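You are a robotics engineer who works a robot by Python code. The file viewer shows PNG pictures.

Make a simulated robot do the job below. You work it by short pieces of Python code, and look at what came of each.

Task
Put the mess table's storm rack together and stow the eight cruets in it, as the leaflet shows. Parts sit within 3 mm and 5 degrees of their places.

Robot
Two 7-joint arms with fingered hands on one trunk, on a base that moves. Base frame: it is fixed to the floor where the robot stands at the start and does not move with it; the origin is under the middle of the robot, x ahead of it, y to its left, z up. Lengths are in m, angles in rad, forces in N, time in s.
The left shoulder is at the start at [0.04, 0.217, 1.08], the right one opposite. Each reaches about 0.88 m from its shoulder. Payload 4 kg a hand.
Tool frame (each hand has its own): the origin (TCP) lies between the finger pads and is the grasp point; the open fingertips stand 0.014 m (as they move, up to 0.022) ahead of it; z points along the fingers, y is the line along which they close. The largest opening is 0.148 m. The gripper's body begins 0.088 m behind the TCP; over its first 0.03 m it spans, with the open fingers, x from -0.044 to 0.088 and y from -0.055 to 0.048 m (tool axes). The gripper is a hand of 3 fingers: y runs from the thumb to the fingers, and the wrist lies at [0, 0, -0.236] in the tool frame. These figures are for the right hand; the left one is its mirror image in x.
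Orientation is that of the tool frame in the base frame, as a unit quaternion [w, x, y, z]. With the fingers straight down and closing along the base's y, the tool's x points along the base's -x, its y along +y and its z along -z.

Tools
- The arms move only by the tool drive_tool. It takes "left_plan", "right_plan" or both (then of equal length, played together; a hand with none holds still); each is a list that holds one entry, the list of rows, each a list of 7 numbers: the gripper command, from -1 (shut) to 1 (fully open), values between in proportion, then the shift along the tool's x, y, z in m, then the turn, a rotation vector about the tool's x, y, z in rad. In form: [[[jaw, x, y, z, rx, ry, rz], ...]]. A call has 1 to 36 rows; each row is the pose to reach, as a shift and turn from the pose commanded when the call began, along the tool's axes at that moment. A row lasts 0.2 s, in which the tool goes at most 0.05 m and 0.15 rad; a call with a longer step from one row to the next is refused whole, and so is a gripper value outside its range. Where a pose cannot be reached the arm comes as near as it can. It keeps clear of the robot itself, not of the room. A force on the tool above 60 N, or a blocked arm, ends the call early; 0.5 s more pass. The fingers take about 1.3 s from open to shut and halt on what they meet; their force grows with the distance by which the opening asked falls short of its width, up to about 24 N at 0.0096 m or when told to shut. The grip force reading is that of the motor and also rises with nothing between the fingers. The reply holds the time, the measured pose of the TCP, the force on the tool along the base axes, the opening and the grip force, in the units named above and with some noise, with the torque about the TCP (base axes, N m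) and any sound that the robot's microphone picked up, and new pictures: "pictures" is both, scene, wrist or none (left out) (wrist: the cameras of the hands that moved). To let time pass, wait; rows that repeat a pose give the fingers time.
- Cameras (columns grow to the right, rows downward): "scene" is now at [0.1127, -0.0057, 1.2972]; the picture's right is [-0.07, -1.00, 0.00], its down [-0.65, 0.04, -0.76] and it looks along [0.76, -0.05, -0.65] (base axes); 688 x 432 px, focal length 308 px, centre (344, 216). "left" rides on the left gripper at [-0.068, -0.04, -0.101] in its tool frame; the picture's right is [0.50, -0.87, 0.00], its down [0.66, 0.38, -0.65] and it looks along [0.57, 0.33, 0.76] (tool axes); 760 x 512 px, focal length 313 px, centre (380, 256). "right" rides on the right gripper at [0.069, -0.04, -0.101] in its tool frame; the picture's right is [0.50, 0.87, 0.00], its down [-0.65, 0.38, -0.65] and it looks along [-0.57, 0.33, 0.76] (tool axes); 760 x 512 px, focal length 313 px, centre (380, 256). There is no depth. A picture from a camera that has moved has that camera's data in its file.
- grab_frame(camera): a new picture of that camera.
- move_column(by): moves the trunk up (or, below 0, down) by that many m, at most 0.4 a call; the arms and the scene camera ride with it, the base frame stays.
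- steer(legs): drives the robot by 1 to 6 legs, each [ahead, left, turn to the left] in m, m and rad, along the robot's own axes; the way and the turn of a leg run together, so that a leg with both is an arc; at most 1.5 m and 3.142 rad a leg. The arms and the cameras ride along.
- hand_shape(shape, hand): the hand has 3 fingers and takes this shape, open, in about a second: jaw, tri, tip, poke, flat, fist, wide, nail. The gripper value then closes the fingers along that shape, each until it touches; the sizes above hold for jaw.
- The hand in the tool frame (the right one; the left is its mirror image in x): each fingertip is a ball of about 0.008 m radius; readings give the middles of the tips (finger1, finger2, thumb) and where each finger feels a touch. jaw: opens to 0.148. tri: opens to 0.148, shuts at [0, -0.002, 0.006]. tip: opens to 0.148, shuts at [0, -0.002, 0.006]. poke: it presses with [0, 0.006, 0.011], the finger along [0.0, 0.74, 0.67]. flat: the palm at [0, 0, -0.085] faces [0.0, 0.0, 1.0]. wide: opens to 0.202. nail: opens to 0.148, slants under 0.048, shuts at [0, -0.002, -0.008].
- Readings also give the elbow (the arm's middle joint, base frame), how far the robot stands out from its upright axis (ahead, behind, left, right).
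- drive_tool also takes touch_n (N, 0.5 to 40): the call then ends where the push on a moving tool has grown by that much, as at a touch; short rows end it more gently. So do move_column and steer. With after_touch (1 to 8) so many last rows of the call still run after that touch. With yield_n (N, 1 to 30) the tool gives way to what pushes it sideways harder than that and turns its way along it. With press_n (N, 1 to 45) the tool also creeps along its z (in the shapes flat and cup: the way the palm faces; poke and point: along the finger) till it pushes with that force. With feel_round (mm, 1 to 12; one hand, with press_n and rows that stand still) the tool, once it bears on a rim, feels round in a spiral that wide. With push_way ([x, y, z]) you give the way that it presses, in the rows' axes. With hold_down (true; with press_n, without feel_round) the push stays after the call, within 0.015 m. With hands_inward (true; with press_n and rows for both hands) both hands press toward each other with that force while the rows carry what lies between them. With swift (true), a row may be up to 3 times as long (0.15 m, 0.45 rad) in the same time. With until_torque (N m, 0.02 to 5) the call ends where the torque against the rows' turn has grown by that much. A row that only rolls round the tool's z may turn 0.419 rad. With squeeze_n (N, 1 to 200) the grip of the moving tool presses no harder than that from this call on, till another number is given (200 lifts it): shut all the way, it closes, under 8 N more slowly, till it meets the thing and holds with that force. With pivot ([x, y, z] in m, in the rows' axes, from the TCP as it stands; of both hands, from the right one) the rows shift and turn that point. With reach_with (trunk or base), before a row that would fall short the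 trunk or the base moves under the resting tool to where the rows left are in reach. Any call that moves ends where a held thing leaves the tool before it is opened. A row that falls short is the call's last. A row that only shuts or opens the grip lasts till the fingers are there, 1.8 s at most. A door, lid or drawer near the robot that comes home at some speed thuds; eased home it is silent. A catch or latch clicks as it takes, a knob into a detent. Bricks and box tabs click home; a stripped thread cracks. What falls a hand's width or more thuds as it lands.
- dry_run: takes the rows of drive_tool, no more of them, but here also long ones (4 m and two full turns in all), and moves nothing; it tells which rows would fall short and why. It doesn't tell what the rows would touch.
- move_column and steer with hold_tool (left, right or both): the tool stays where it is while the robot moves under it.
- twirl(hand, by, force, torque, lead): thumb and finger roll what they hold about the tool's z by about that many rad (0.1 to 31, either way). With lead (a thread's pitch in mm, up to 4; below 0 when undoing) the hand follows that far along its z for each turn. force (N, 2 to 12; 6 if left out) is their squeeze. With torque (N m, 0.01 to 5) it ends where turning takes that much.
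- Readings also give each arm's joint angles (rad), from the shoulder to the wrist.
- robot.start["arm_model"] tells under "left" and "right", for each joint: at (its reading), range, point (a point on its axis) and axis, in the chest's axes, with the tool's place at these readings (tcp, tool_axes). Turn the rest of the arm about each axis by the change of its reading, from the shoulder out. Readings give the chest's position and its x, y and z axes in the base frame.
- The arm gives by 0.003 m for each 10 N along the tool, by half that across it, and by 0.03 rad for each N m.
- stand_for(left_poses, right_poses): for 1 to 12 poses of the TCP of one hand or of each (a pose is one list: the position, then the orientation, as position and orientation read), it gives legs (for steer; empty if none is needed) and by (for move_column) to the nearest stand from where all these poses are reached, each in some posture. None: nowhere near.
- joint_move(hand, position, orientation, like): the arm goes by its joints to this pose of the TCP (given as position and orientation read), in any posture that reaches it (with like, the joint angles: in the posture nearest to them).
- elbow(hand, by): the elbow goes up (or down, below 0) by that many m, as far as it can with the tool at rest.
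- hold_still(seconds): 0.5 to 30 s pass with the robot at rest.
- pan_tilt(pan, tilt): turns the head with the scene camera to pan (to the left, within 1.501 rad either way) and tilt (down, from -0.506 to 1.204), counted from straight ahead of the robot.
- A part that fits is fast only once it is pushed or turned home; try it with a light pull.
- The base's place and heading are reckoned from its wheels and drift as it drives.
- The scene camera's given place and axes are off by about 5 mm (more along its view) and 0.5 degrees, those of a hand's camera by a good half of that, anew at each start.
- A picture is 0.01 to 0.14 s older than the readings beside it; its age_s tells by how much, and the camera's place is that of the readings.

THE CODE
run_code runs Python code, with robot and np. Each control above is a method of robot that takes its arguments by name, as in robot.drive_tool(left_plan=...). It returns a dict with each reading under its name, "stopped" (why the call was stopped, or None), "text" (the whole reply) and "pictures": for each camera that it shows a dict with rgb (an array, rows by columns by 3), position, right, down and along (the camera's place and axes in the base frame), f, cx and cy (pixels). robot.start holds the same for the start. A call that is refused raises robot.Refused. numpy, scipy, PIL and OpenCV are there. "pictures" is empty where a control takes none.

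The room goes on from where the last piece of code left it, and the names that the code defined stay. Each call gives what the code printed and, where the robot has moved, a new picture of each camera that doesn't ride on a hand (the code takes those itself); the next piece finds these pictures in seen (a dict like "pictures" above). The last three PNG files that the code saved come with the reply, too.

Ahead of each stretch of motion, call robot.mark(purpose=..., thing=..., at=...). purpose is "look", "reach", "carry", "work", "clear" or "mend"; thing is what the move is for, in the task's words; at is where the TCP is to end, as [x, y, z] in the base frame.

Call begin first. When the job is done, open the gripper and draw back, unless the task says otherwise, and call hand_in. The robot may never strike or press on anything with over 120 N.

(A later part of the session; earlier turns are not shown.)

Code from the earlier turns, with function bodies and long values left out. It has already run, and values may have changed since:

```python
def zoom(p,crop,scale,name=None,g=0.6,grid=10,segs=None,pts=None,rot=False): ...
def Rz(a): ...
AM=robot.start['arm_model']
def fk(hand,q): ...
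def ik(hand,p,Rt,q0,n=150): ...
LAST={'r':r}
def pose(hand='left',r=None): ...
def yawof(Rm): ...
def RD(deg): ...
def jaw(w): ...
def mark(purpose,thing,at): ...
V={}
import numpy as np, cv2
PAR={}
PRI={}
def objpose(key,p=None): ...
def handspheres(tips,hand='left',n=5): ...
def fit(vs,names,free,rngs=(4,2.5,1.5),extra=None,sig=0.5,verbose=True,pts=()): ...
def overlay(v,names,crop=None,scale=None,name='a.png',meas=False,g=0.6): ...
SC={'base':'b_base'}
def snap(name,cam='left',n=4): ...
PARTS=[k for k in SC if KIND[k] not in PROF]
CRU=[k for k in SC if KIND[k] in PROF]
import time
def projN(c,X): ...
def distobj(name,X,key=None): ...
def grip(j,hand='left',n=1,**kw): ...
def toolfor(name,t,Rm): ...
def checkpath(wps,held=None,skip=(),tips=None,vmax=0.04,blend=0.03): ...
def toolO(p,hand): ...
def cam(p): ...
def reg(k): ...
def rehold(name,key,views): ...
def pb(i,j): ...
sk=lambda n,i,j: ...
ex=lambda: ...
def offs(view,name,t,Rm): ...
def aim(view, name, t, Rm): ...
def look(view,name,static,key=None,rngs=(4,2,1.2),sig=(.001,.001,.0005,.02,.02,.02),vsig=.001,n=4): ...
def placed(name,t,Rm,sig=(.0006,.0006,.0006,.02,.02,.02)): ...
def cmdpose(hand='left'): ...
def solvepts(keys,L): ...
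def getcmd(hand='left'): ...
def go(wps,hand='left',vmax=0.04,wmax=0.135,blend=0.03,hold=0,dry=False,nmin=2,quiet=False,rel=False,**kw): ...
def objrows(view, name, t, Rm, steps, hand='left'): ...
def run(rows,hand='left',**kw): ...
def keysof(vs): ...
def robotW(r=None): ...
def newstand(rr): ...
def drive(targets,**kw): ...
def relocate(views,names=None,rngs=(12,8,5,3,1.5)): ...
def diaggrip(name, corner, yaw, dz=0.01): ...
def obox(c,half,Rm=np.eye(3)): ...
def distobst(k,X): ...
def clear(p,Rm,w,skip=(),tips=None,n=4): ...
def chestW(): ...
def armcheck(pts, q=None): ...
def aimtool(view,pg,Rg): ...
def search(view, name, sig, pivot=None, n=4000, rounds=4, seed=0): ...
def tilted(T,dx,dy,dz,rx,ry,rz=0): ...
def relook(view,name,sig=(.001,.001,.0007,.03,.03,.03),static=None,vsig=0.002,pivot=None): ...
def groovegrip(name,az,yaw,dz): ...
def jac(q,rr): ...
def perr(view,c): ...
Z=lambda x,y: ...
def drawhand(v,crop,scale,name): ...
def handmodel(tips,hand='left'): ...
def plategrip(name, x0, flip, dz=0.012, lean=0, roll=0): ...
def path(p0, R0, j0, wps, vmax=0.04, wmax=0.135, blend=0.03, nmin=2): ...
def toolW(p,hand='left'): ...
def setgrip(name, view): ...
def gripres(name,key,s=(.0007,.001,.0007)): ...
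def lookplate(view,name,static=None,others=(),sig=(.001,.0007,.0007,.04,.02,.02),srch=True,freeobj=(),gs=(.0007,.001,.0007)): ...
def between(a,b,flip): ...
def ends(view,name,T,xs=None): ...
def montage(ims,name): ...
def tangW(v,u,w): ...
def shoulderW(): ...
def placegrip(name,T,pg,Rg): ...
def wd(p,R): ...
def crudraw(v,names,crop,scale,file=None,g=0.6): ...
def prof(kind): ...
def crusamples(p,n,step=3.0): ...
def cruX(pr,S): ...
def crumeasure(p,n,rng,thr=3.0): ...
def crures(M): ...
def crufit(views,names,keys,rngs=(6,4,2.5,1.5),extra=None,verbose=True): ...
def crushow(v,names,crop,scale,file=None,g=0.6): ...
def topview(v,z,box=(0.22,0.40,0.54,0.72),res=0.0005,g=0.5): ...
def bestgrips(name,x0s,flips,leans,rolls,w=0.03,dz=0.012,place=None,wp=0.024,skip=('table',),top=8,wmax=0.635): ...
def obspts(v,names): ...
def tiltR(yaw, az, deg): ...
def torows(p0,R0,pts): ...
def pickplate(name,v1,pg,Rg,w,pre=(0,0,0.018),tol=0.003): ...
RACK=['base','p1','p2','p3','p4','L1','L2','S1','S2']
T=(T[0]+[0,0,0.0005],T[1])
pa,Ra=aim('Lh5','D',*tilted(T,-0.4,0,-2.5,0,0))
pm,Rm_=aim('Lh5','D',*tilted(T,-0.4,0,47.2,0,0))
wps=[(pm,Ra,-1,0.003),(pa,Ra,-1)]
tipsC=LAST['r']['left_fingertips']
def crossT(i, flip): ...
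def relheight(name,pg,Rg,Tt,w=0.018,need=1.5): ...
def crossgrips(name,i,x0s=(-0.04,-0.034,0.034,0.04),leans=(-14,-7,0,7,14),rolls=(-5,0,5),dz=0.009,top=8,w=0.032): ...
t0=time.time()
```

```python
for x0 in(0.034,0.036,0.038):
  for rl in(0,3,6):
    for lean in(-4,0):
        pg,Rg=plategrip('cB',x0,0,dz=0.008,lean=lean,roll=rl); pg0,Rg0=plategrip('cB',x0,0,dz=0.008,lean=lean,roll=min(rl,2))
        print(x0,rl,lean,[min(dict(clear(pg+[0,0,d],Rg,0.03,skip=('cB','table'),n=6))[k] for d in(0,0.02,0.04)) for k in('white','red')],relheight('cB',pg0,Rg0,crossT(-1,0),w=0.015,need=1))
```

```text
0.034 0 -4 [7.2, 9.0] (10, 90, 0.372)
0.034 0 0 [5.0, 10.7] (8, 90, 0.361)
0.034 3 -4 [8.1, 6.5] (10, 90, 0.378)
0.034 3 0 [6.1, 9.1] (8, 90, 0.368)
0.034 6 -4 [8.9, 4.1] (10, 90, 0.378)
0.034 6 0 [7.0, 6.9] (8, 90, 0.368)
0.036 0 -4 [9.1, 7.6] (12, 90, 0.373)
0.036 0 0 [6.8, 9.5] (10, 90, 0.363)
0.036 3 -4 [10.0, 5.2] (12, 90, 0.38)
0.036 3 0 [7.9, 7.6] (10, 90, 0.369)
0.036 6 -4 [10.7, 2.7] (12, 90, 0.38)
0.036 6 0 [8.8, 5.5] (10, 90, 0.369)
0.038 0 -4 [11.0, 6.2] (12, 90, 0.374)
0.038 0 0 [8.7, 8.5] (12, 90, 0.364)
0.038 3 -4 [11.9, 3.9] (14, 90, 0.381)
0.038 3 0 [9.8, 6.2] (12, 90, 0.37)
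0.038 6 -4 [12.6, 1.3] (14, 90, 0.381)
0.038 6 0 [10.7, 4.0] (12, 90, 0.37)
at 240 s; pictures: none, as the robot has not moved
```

```python
pg,Rg=plategrip('cB',0.036,0,dz=0.008,lean=0,roll=2)
p0,R0=pose()
wps=[(p0+[0,0,0.035],R0,jaw(0.036),0.02),(p0+[-0.005,0.005,0.09],R0,jaw(0.036)),(np.array([0.38,0.24,1.04]),RD(25),jaw(0.032)),(pg+[0,-0.02,0.175],Rg,jaw(0.03)),(pg+[-0.004,0.006,0.11],Rg,None),(pg+[-0.002,0.002,0.04],Rg,jaw(0.03),0.018)]
checkpath(wps+[(pg,Rg,None)])
pts=go(wps+[(pg,Rg,None)],dry=True); armcheck(pts)
```

```text
clear ('hand', 'cB') (2.4, array([0.225, 0.5  , 0.873]))
  clear ('hand', 'D') (4.5, array([0.472, 0.135, 0.898]))
  clear ('hand', 'white') (7.5, array([0.225, 0.499, 0.869]))
  clear ('hand', 'red') (8.4, array([0.225, 0.499, 0.869]))
  clear ('hand', 'L2') (17.1, array([0.472, 0.135, 0.886]))
  clear ('hand', 'base') (20.2, array([0.472, 0.135, 0.886]))
24 rows: every row is in reach
  arm: least clearance (np.float64(0.081), 'red') ik error 0.0001 last q [ 1.6   1.44 -1.81  1.28 -2.03  1.67  1.92] elbow [0.0395 0.3054 1.1596]
at 240 s; pictures: scene
```

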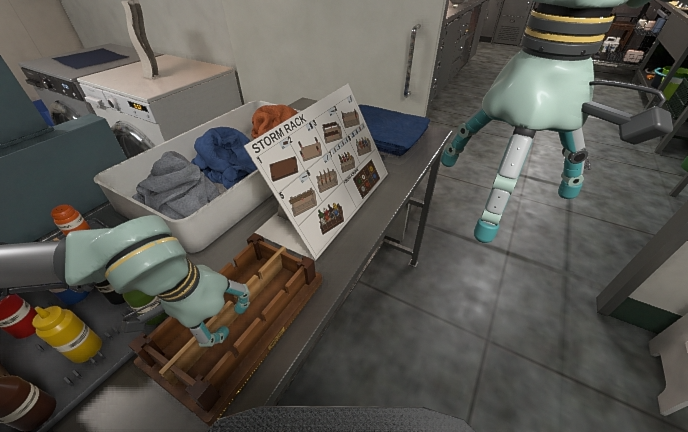

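```python
def marks(v,X):
    q,z=projN(cam(V[v]),np.array(X,float)); return [(a,b,(255,0,0)) for (a,b),zz in zip(q,z) if zz>0.02]
edge=[(0,n_,0.822) for n_ in np.arange(0,0.75,0.02)]+[(-0.15,n_,1.15) for n_ in np.arange(0,0.6,0.02)]
zoom(V['S0'],(0,0,688,432),2,'a.png',pts=marks('S0',edge),grid=0)
zoom(V['S3'],(0,0,688,432),2,'b.png',pts=marks('S3',edge),grid=0)
```

```text
at 240 s; pictures: a.png, b.png
```

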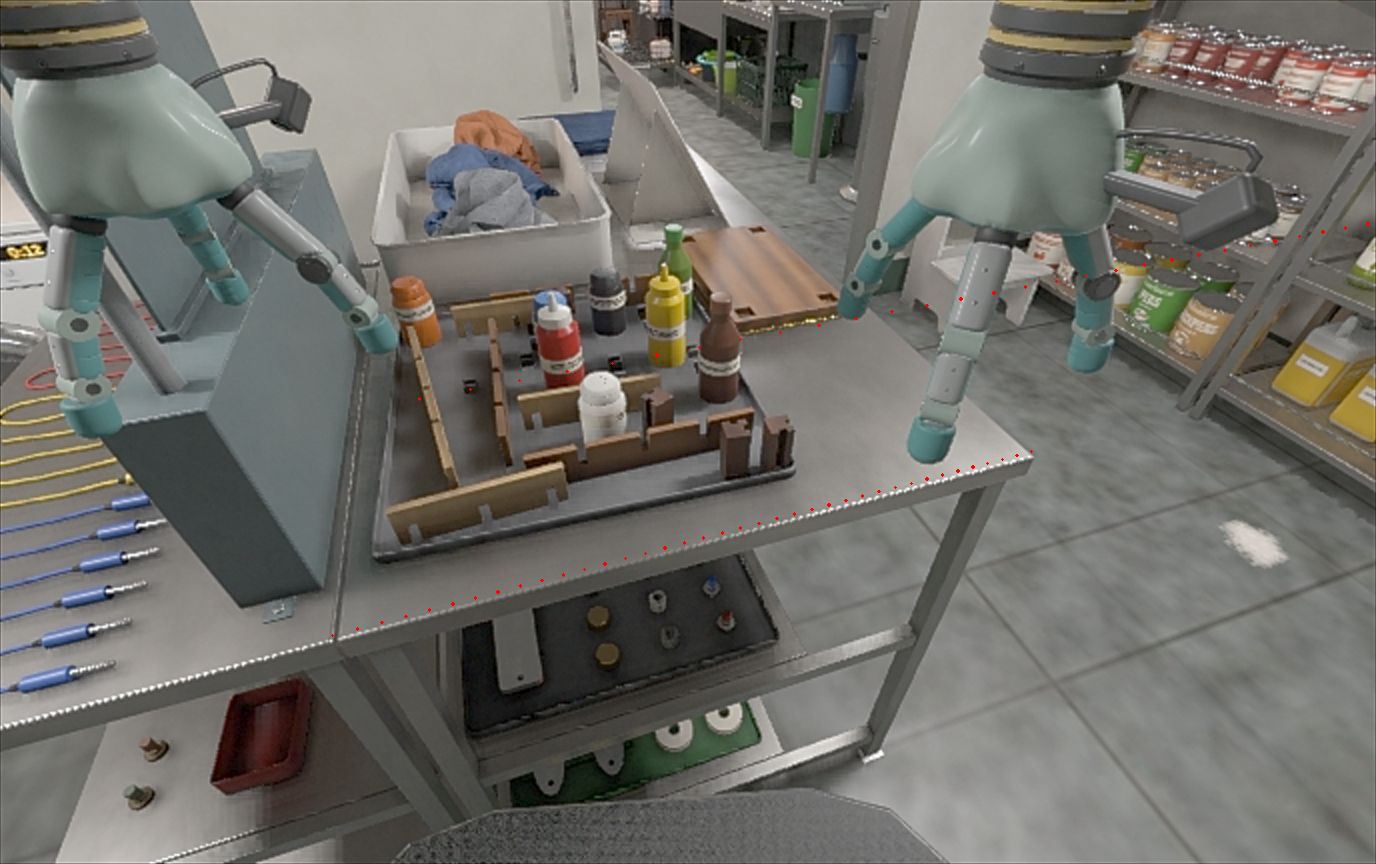

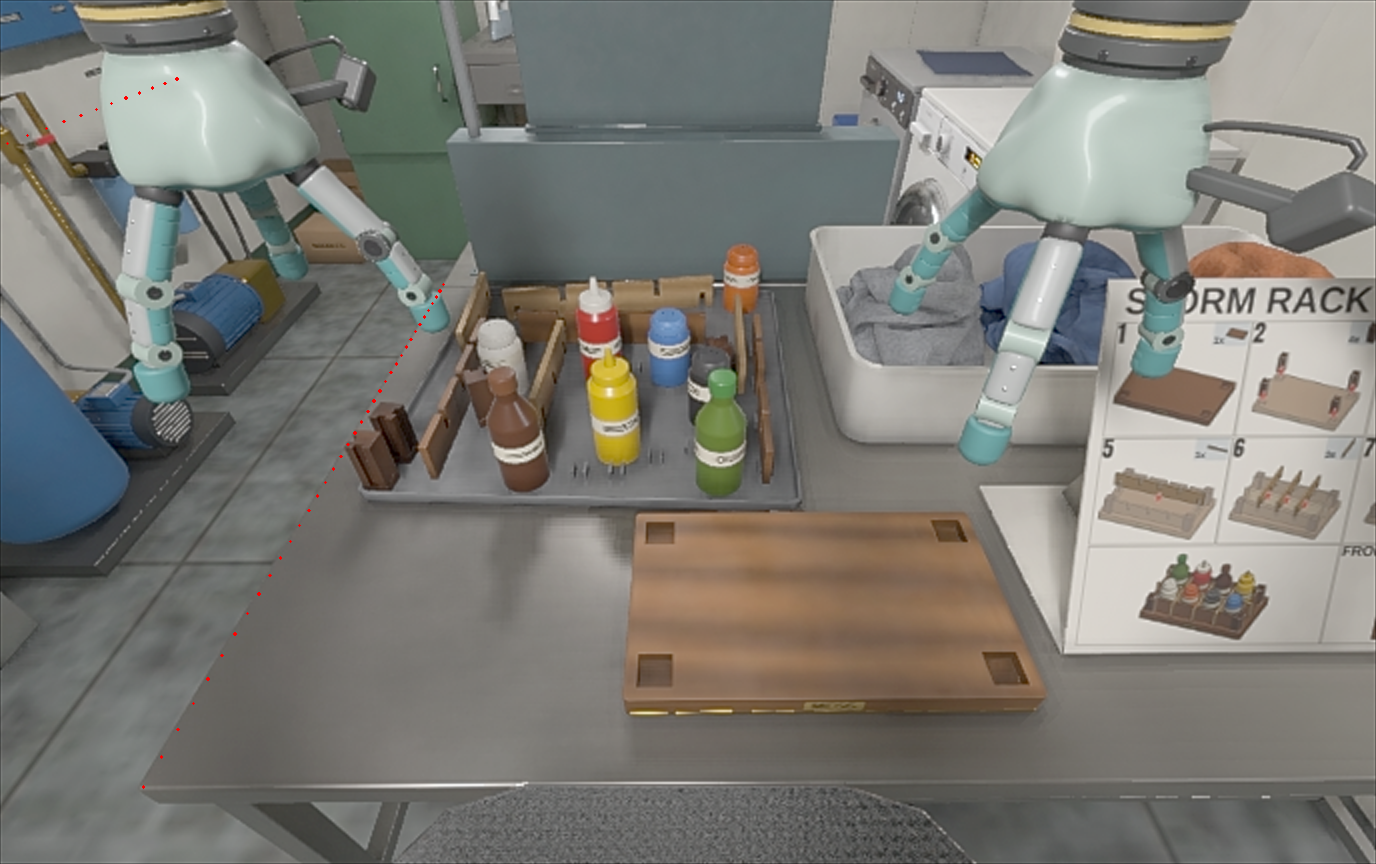

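```python
mark('reach','first cross divider',pg)
go(wps)
look('Li1',None,[k for k in PARTS],rngs=(7,4,2),vsig=0.002)
overlay('Li1',PARTS,(0,0,760,512),1.8,'a.png'); crushow('Li1',CRU,(0,0,760,512),1.8,'b.png')
```

```text
t=244.8 stop=None p=[0.2222 0.5035 0.9087] yaw=87.56 z-axis=[-0.034   0.0022 -0.9994] F=[0.0, 0.9, -0.5] w=0.031 gf=0.0 q=[1.627, 1.461, -1.703, 1.299, -2.149, 1.84, 1.838] elbow=[0.0348 0.2996 1.1652]
   > left joints allow a turn about the tool's z of: [4.887, -1.047]
Li1 rms 0.21 {'cA': 272, 'cB': 139, 'cC': 16} v [ 0.5341  0.1029 -0.3638 -0.4961 -0.2899  0.4163]
at 245 s; pictures: scene, a.png, b.png
```

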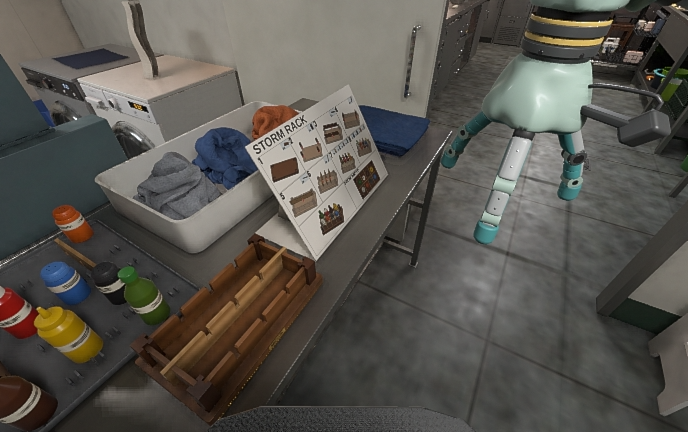

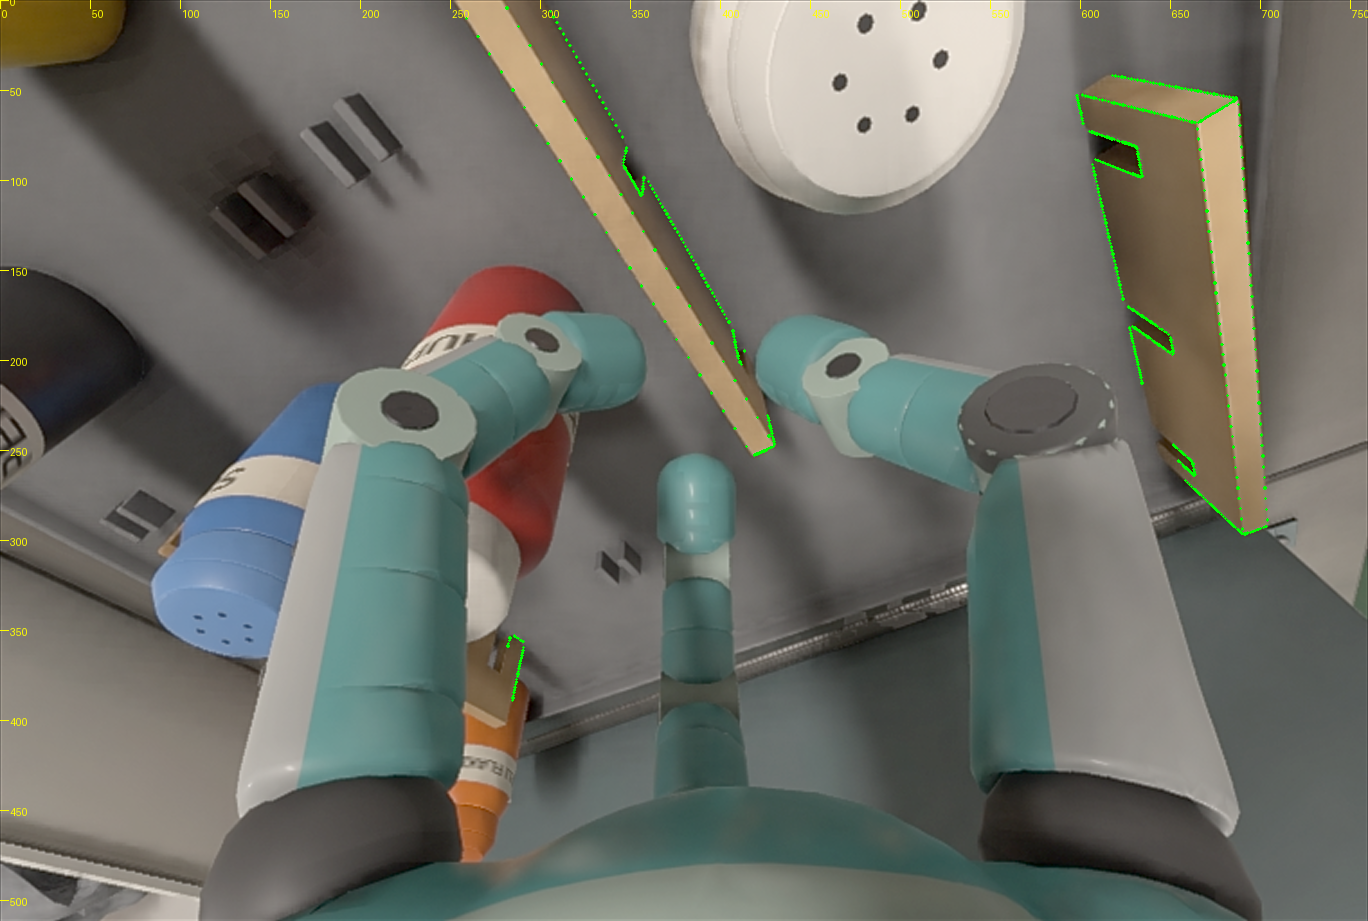

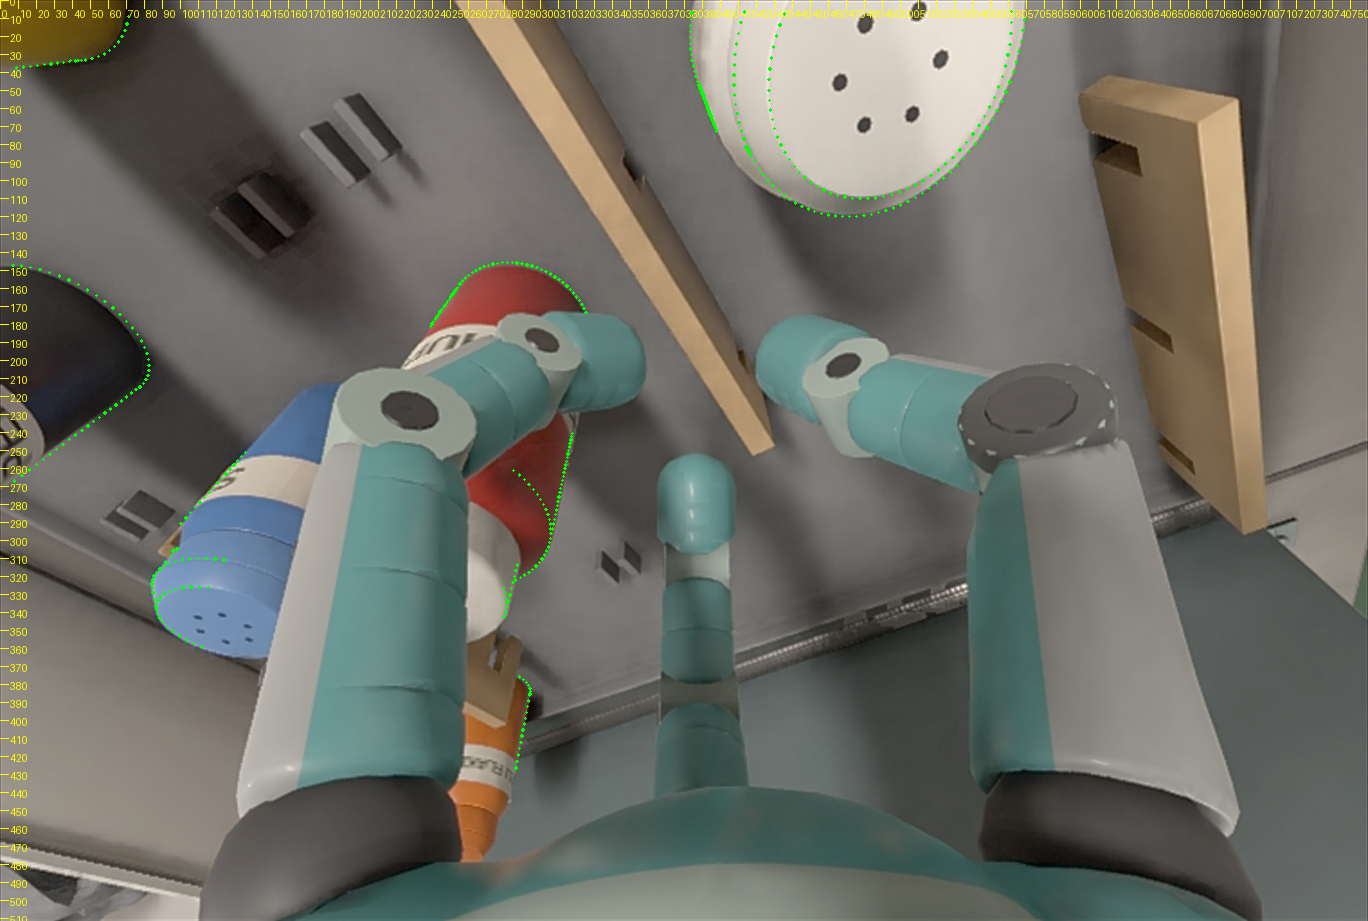

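```python
pg,Rg=plategrip('cB',0.036,0,dz=0.009,lean=0,roll=2)
def planplate(name,T,up=1.04,via=None,hover=15):
    ph,Rh_=toolfor(name,*tilted(T,0,0,47.2+hover,0,0)); print(ph,yawof(Rh_),Rh_[:,2])
    p0,R0=pose()
    wps=[(p0+[0,0,0.02],R0,-1,0.01),(p0+[0,0,0.08],R0,-1,0.025),(np.array([p0[0],p0[1]-0.02,up]),R0,-1),(np.array([ph[0]-0.025,ph[1]+0.03,up]),Rh_,-1),(ph+[0,0,0.035],Rh_,-1),(ph,Rh_,-1,0.012)]
    checkpath(wps,held=name); pts=go(wps,dry=True); armcheck(pts); return wps
if pickplate('cB','Li1',pg,Rg,0.03,pre=(-0.0005,0.0005,0.018)):
    T=crossT(-1,0); wps=planplate('cB',T)
```

```text
t=246.5 stop=None p=[0.225  0.5001 0.8691] yaw=87.56 z-axis=[-0.034   0.0022 -0.9994] F=[0.4, -0.3, 1.2] w=0.031 gf=0.0 q=[1.518, 1.45, -1.716, 1.297, -2.056, 1.682, 1.922] elbow=[0.0345 0.3032 1.1606]
   > left joints allow a turn about the tool's z of: [4.887, -1.047]
Li2 rms 0.18 {'cA': 160, 'cB': 174} v [-0.5053  0.3553 -0.54   -0.2524 -0.5142 -0.6028] 
error [-0.0007  0.001   0.0003]
(array([0.037 , 0.    , 0.0396]), array([ 0.   , -0.004,  0.005]))
t=247.9 stop=None p=[0.225  0.5002 0.8692] yaw=87.56 z-axis=[-0.034   0.0022 -0.9994] F=[0.0, 0.3, -0.2] w=0.0062 gf=4.3 q=[1.518, 1.45, -1.716, 1.297, -2.056, 1.681, 1.92] elbow=[0.0345 0.3032 1.1606]
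   > left_mean force: [0.03, 0.15, 0.09]
   > left_touch: [-, -, [0.0, -0.0114, 0.0053]]
   > right_mean force: [0.09, 0.24, -0.01]
   > left joints allow a turn about the tool's z of: [4.887, -1.047]
   tips [[-0.0056, 0.0039, 0.0075], [0.0068, 0.0042, 0.0073], [0.0003, -0.0179, 0.0056]] torque [0.0, -0.01, 0.0]
t=248.5 stop=None p=[0.225  0.5002 0.8689] yaw=87.56 z-axis=[-0.034   0.0022 -0.9994] F=[-0.6, -0.2, -0.2] w=0.0066 gf=23.5 q=[1.517, 1.45, -1.716, 1.297, -2.056, 1.681, 1.922] elbow=[0.0345 0.3032 1.1606]
   > left_mean force: [0.01, -0.23, 0.03]
   > left_touch: [-, -, [-0.0002, -0.0092, 0.0049]]
   > right_mean force: [-0.04, -0.23, -0.07]
   > left joints allow a turn about the tool's z of: [4.887, -1.047]
   tips [[-0.0042, 0.0034, 0.0069], [0.0061, 0.0042, 0.0048], [0.0002, -0.014, 0.0049]] torque [0.01, 0.02, 0.03]
Li3 rms 0.19 {'cA': 157} v [-0.3445  0.0347 -0.3958 -0.1806  0.1548 -0.593 ] 
Li3 rms 0.19 {'cA': 157} v [-0.3445  0.0348 -0.3958 -0.1807  0.1548 -0.593 ] 
   Li3 rms 0.17 {'cA': 156, 'cB': 144}
   held [-0.0366  0.0031 -0.0438 -0.0426 -0.0145  0.017 ] slip [-0.1818 -1.4596 -1.1883]
(array([0.2184, 0.4639, 0.8248]), array([[ 0.0258, -0.9996, -0.008 ],
       [ 0.9996,  0.0259, -0.0142],
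       [ 0.0144, -0.0077,  0.9999]]))
[0.4372 0.1767 0.9511] 89.04186753914404 [-0.0428 -0.0137 -0.999 ]
  clear ('hand', 'red') (0.1, array([0.225, 0.5  , 0.871]))
  clear ('hand', 'white') (10.4, array([0.225, 0.5  , 0.871]))
  clear ('cB', 'L2') (15.0, array([0.437, 0.177, 0.951]))
  clear ('cB', 'D') (15.0, array([0.437, 0.177, 0.951]))
  clear ('cB', 'L1') (15.1, array([0.437, 0.177, 0.951]))
  clear ('cB', 'white') (24.5, array([0.225, 0.5  , 0.871]))
22 rows: every row is in reach
  arm: least clearance (np.float64(0.082), 'red') ik error 0.0001 last q [ 1.46  0.97 -1.35  2.12 -2.28  2.17  3.  ] elbow [0.2067 0.3162 1.146 ]
at 249 s; pictures: scene, a.png
```

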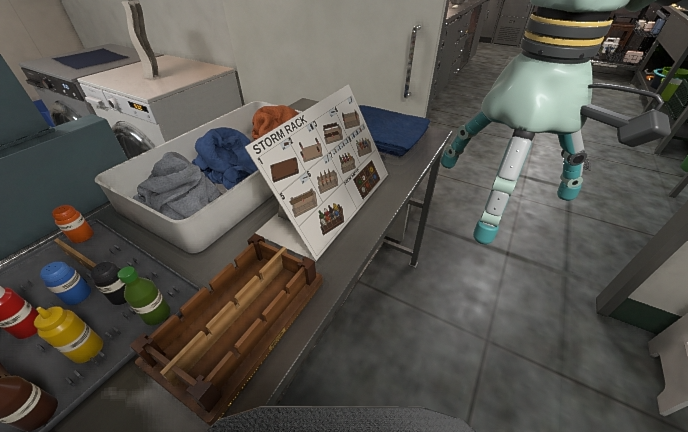

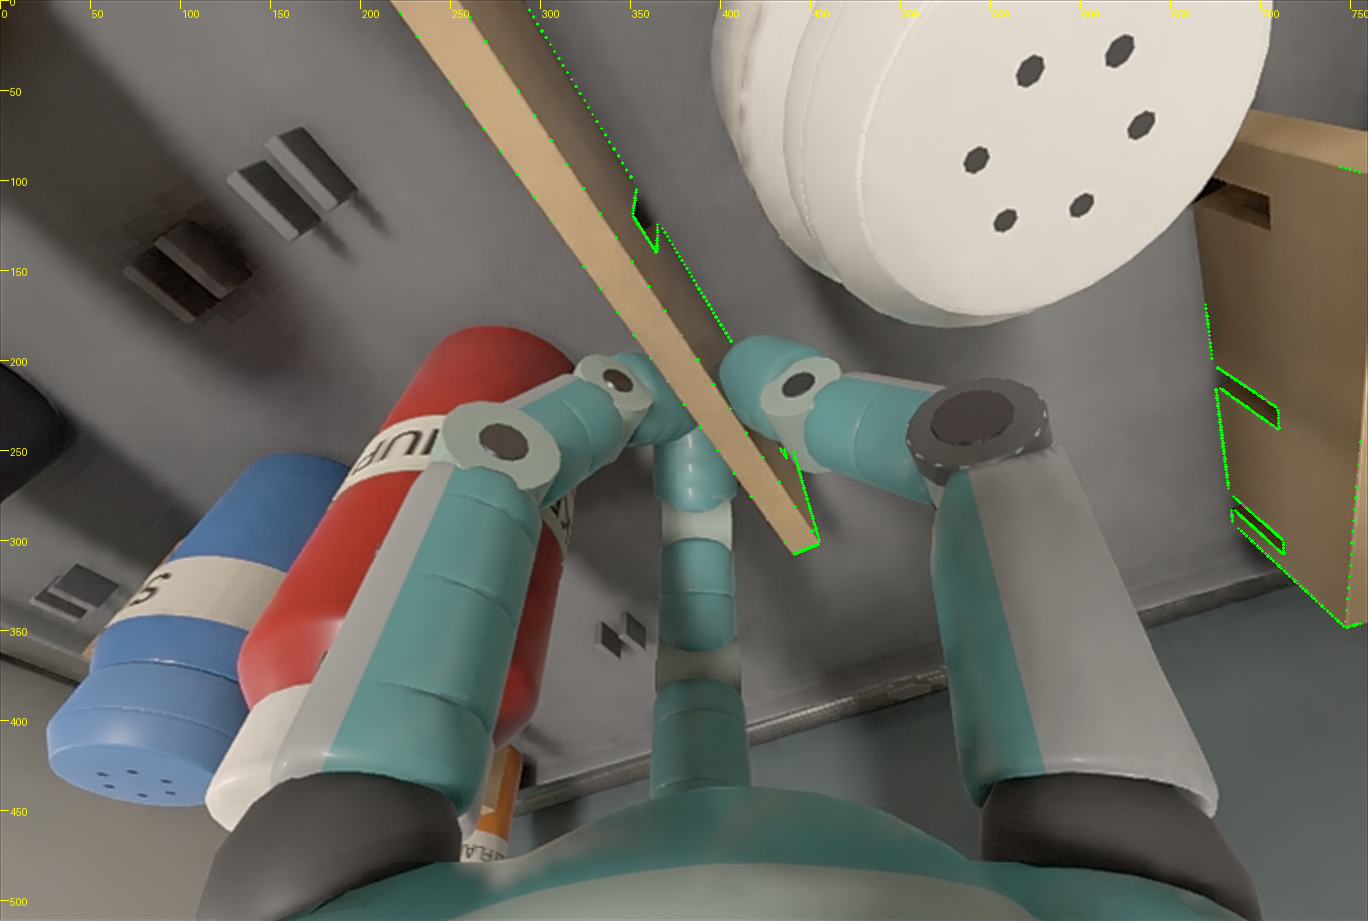

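```python
_handmodel0=handmodel if '_handmodel0' not in globals() else _handmodel0
def handmodel(tips,hand='left'):
    t=np.array(tips,float); rr=np.maximum(np.hypot(t[:,0],t[:,1]),0.010); a=np.radians([150,30,270])
    return _handmodel0(np.c_[rr*np.cos(a),rr*np.sin(a),t[:,2]],hand)
checkpath(wps,held='cB')
pe,Re=toolfor('cB',*T)
armcheck(go(wps+[(pe,Re,-1,0.015)],dry=True))
```

```text
clear ('hand', 'red') (7.4, array([0.225, 0.5  , 0.871]))
  clear ('hand', 'white') (9.7, array([0.225, 0.5  , 0.871]))
  clear ('cB', 'L2') (15.0, array([0.437, 0.177, 0.951]))
  clear ('cB', 'D') (15.0, array([0.437, 0.177, 0.951]))
  clear ('cB', 'L1') (15.1, array([0.437, 0.177, 0.951]))
  clear ('cB', 'white') (24.5, array([0.225, 0.5  , 0.871]))
26 rows: every row is in reach
  arm: least clearance (np.float64(0.073), 'brown') ik error 0.0002 last q [ 1.24  0.96 -1.28  2.11 -2.41  2.11  3.  ] elbow [0.202  0.3112 1.0986]
at 249 s; pictures: scene
```

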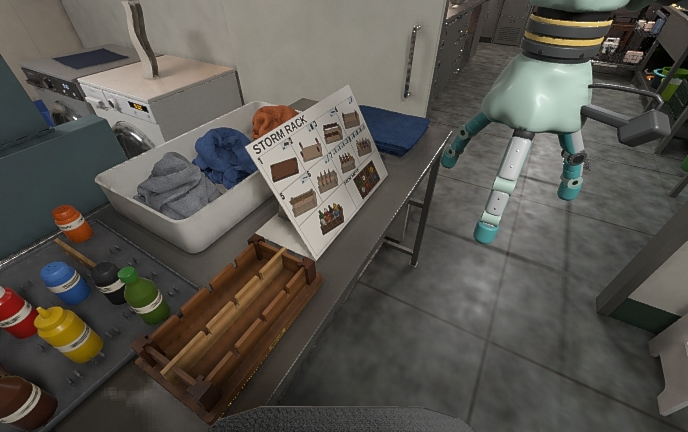

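```python
def elbowfor(p,R,q7max=2.85,q=None):
    c,Rc=chestW(); old=AM['left']['range'][6]; AM['left']['range'][6]=[-q7max,q7max]
    q=np.array(q if q is not None else [1.46,0.97,-1.35,2.12,-2.28,2.17,2.5]); q,e,el=ik('left',Rc.T@(p-c),Rc.T@R,q,n=600); AM['left']['range'][6]=old
    J=fk('left',q)[2]@Rc.T+c; X=np.r_[np.linspace(J[1],J[3],8),np.linspace(J[3],J[5],8)]
    return np.round(q,2),round(e,4),np.round(J[3],3),min((round(float(distobj(k,X).min()),3),k) for k in CRU if SC[k][0]!='h')
for i in(-1,0,1):
    pe,Re=toolfor('cB',*tilted(crossT(i,0),0,0,10,0,0)); print(i,elbowfor(pe,Re),elbowfor(pe,Re,3.0))
```

```text
-1 (array([ 1.11,  0.92, -1.07,  2.11, -2.57,  2.34,  2.85]), np.float64(0.0002), array([0.205, 0.305, 1.072]), (0.111, 'brown')) (array([ 1.27,  0.96, -1.28,  2.11, -2.4 ,  2.13,  3.  ]), np.float64(0.0), array([0.203, 0.312, 1.105]), (0.144, 'brown'))
0 (array([ 1.24,  0.78, -1.2 ,  1.89, -2.53,  2.26,  2.85]), np.float64(0.0002), array([0.265, 0.293, 1.085]), (0.13, 'brown')) (array([ 1.32,  0.8 , -1.31,  1.89, -2.42,  2.14,  2.93]), np.float64(0.0), array([0.264, 0.297, 1.104]), (0.148, 'brown'))
1 (array([ 1.36,  0.63, -1.34,  1.62, -2.43,  2.13,  2.84]), np.float64(0.0), array([0.321, 0.273, 1.108]), (0.156, 'yellow')) (array([ 1.36,  0.63, -1.34,  1.62, -2.43,  2.13,  2.84]), np.float64(0.0), array([0.321, 0.273, 1.108]), (0.156, 'yellow'))
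at 249 s; pictures: none, as the robot has not moved
```

```python
T=crossT(1,0); wps=planplate('cB',T)
mark('carry','first cross divider',toolfor('cB',*T)[0])
go(wps)
lookplate('Li4','cB',others=('scene','right'),sig=(.001,.0007,.0007,.03,.04,.02))
ends('Li4','cB',tilted(T,0,0,47.2+15,0,0),xs=(-0.068,0,0.068)); print(getcmd()[0]-pose()[0])
overlay('Li4',PARTS,(0,0,760,512),1.8,'a.png'); overlay('Si4',PARTS,(180,200,340,380),6,'b.png'); overlay('Ri4',PARTS,(440,180,640,370),5,'c.png')
```

```text
[0.5732 0.1763 0.9511] 89.04178706068248 [-0.0428 -0.0137 -0.999 ]
  clear ('hand', 'red') (7.4, array([0.225, 0.5  , 0.871]))
  clear ('hand', 'white') (9.7, array([0.225, 0.5  , 0.871]))
  clear ('cB', 'D') (14.9, array([0.573, 0.176, 0.951]))
  clear ('cB', 'L2') (15.0, array([0.573, 0.176, 0.951]))
  clear ('cB', 'L1') (15.4, array([0.573, 0.176, 0.951]))
  clear ('cB', 'white') (24.5, array([0.225, 0.5  , 0.871]))
24 rows: every row is in reach
  arm: least clearance (np.float64(0.082), 'red') ik error 0.0002 last q [ 1.47  0.63 -1.34  1.62 -2.41  2.22  2.8 ] elbow [0.3247 0.2749 1.1406]
t=253.8 stop=None p=[0.5739 0.1753 0.9505] yaw=89.05 z-axis=[-0.0423 -0.017  -0.999 ] F=[0.2, 0.0, 0.2] w=0.007 gf=23.9 q=[1.482, 0.642, -1.363, 1.651, -2.368, 2.189, 2.84] elbow=[0.323  0.2755 1.1464]
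   > left_touch: [-, -, [-0.0001, -0.0085, 0.005]]
   > left joints allow a turn about the tool's z of: [5.934, -0.524]
Li4 rms 0.42 {'base': 9, 'p3': 193, 'p4': 16, 'L1': 40, 'L2': 254, 'S2': 149, 'D': 203, 'cC': 32} v [-0.1546  1.1921 -0.7396  1.2847  0.02    2.8975] 
   Li4 rms 0.28 {'base': 8, 'p3': 192, 'p4': 16, 'L1': 24, 'L2': 254, 'S2': 148, 'D': 196, 'cC': 32, 'cB': 144}
   Si4 rms 0.23 {'base': 92, 'p1': 28, 'p2': 32, 'p3': 32, 'p4': 7, 'L1': 139, 'L2': 112, 'S1': 40, 'S2': 32, 'D': 169, 'cC': 41, 'cB': 71}
   Ri4 rms 0.23 {'base': 64, 'p2': 53, 'p3': 28, 'p4': 23, 'L1': 75, 'L2': 32, 'S1': 13, 'S2': 12, 'D': 76, 'cB': 41}
   held [-0.0357  0.0037 -0.0439 -0.0225 -0.0298  0.0153] slip [ 0.0708 -1.1653 -1.6733]
   x=-0.068 at [0.568 0.071 0.908] off [-0.0133  1.0224 -2.2957]
   x=+0.000 at [0.568 0.139 0.908] off [ 0.0265  1.0161 -1.3593]
   x=+0.068 at [0.568 0.207 0.908] off [ 0.0663  1.0098 -0.4229]
   turn [ 0.7857  1.0616 -0.0262]
[-0.0007  0.001   0.0006]
at 254 s; pictures: scene, a.png, b.png, c.png
```

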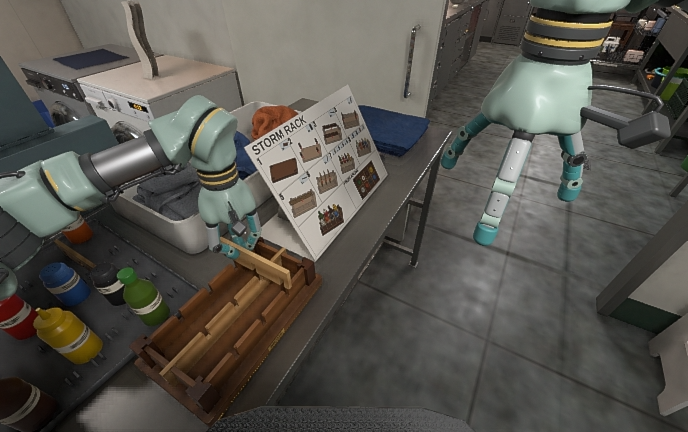

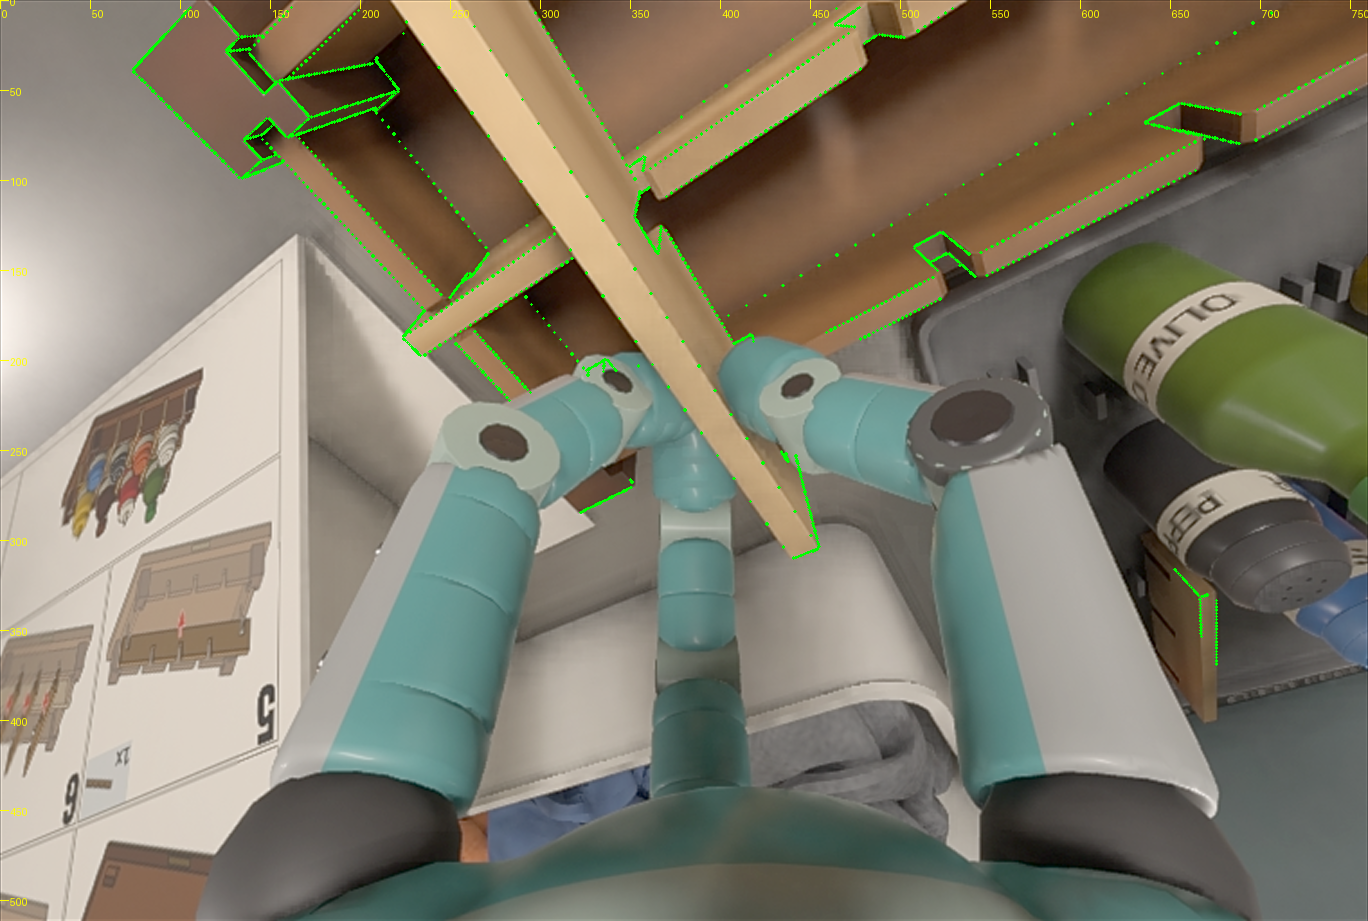

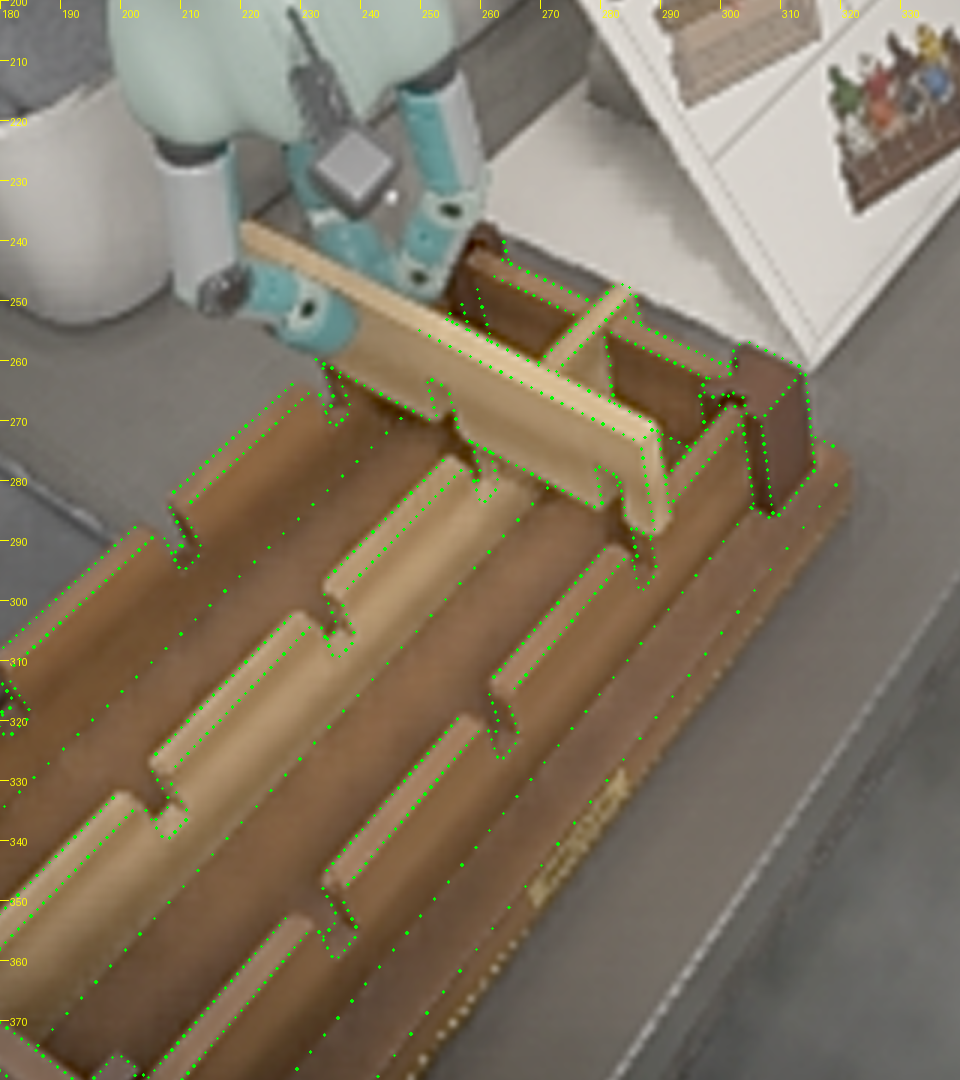

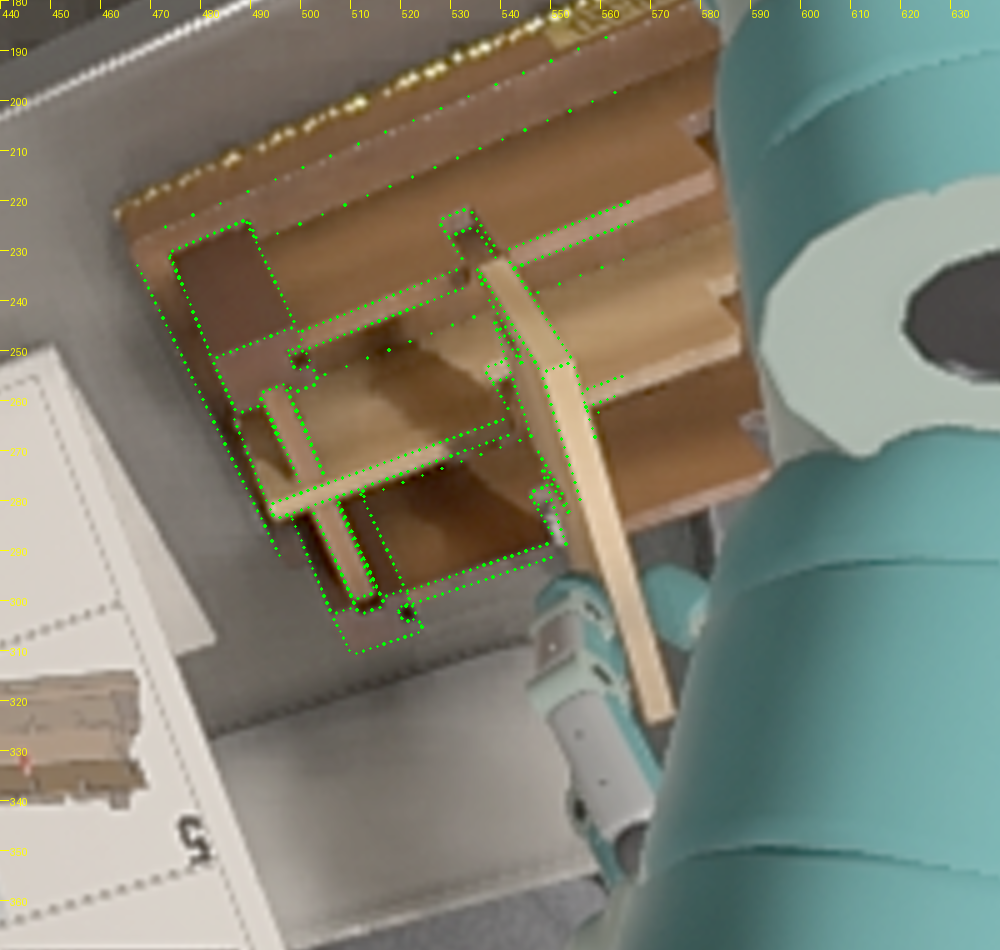

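```python
def insertcross(name,pre,T,stop=8):
    pa,Ra=aim(pre+'4',name,*tilted(T,0,0,47.2+4,0,0))
    go([(pa,Ra,-1,0.007)])
    lookplate(pre+'5',name,others=('scene','right'))
    ends(pre+'5',name,tilted(T,0,0,47.2+4,0,0),xs=(-0.068,0.068))
    e=offs(pre+'5',name,*tilted(T,0,0,47.2+4,0,0)); lag=objpose('b_base')[1].T@(getcmd()[0]-pose()[0])*1000; print('   lag',lag)
    if np.abs(e[0][:2]).max()>2 or np.abs(e[1]).max()>1: return False
    dx,dy=-lag[:2]/2
    pa,Ra=aim(pre+'5',name,*tilted(T,dx,dy,stop,0,0)); pm,_=aim(pre+'5',name,*tilted(T,dx,dy,47.2,0,0))
    go([(pm,Ra,-1,0.003),(pa,Ra,-1)],rel=True,vmax=0.005,touch_n=3,blend=0.003)
    lookplate(pre+'6',name,others=('scene','right'))
    ends(pre+'6',name,T,xs=(-0.068,0.068))
    print(clear(*toolW(V[pre+'6']),0.008,n=2),clear(*toolW(V[pre+'6']),0.017,n=2))
    overlay(pre+'6',PARTS,(0,0,760,512),1.8,'a.png'); overlay('S'+pre[1]+'6',PARTS,(130,200,340,420),5,'b.png'); return True
insertcross('cB','Li',T)
```

```text
t=255.0 stop=None p=[0.5727 0.1748 0.9412] yaw=89.05 z-axis=[-0.0266 -0.0277 -0.9993] F=[-0.2, -0.1, -0.7] w=0.007 gf=23.9 q=[1.45, 0.651, -1.346, 1.667, -2.374, 2.161, 2.859] elbow=[0.3171 0.2795 1.1363]
   > left_touch: [-, -, [-0.0003, -0.0085, 0.0054]]
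   > left joints allow a turn about the tool's z of: [6.109, -0.524]
Li5 rms 0.44 {'base': 7, 'p3': 206, 'p4': 22, 'L1': 44, 'L2': 231, 'S2': 142, 'D': 216, 'cC': 53} v [ 0.8774  0.155  -1.3319  1.074   1.2881  0.4242] 
   Li5 rms 0.29 {'base': 7, 'p3': 205, 'p4': 22, 'L1': 24, 'L2': 230, 'S2': 139, 'D': 215, 'cC': 53, 'cB': 143}
   Si5 rms 0.23 {'base': 95, 'p1': 28, 'p2': 34, 'p3': 32, 'p4': 5, 'L1': 140, 'L2': 110, 'S1': 40, 'S2': 29, 'D': 168, 'cC': 40, 'cB': 60}
   Ri5 rms 0.22 {'base': 63, 'p2': 52, 'p3': 28, 'p4': 20, 'L1': 73, 'L2': 28, 'S1': 12, 'S2': 12, 'D': 75, 'cB': 45}
   held [-0.0356  0.0037 -0.044  -0.0222 -0.0311  0.0151] slip [ 0.0859 -1.1639 -1.7022]
   x=-0.068 at [0.568 0.071 0.897] off [ 0.4831 -0.9558 -0.2199]
   x=+0.068 at [0.568 0.207 0.897] off [ 0.5336 -0.9567  0.3167]
   turn [ 0.2254  0.2183 -0.0208]
   lag [ 0.3284  0.1013 -0.7407]
t=257.4 stop=stopped in row 10 (left hand): the force on the tool changed by as much as was asked; the commanded pose now lies on the row's line, as far along as the tool got p=[0.5734 0.1757 0.9104] yaw=89.05 z-axis=[-0.023  -0.0325 -0.9992] F=[0.4, 0.2, -0.3] w=0.0071 gf=24.2 q=[1.408, 0.661, -1.37, 1.663, -2.356, 2.077, 2.892] elbow=[0.3145 0.2766 1.1203]
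   > left_touch: [-, -, [-0.0003, -0.0092, 0.0047]]
   > left joints allow a turn about the tool's z of: [6.109, -0.349]
   > stopped in row 10 (left hand): the force on the tool changed by as much as was asked; the commanded pose now lies on the row's line, as far along as the tool got
Li6 rms 0.42 {'base': 9, 'p3': 259, 'p4': 66, 'L1': 44, 'L2': 193, 'S2': 122, 'D': 226, 'cC': 85} v [-0.5579  0.5613 -0.7156 -1.7857 -0.1935  2.6638] 
   Li6 rms 0.36 {'base': 10, 'p3': 258, 'p4': 66, 'L1': 35, 'L2': 188, 'S2': 120, 'D': 219, 'cC': 85, 'cB': 122}
   Si6 rms 0.23 {'base': 94, 'p1': 28, 'p2': 32, 'p3': 32, 'L1': 141, 'L2': 101, 'S1': 41, 'S2': 31, 'D': 172, 'cC': 29, 'cB': 53}
   Ri6 rms 0.22 {'base': 63, 'p2': 54, 'p3': 29, 'p4': 21, 'L1': 68, 'L2': 4, 'S1': 14, 'S2': 12, 'D': 76, 'cB': 60}
   held [-0.0354  0.0038 -0.0441 -0.0184 -0.0346  0.0154] slip [ 0.1864 -1.1506 -1.7346]
   x=-0.068 at [0.568 0.071 0.846] off [-0.0976  0.2815 21.2268]
   x=+0.068 at [0.568 0.207 0.846] off [-0.1481  0.2813 21.1713]
   turn [-0.0241  0.2089  0.0212]
[('L2', 9.1), ('D', 14.2)] [('L2', 6.6), ('D', 11.9)]
at 257 s; pictures: scene, a.png, b.png
```

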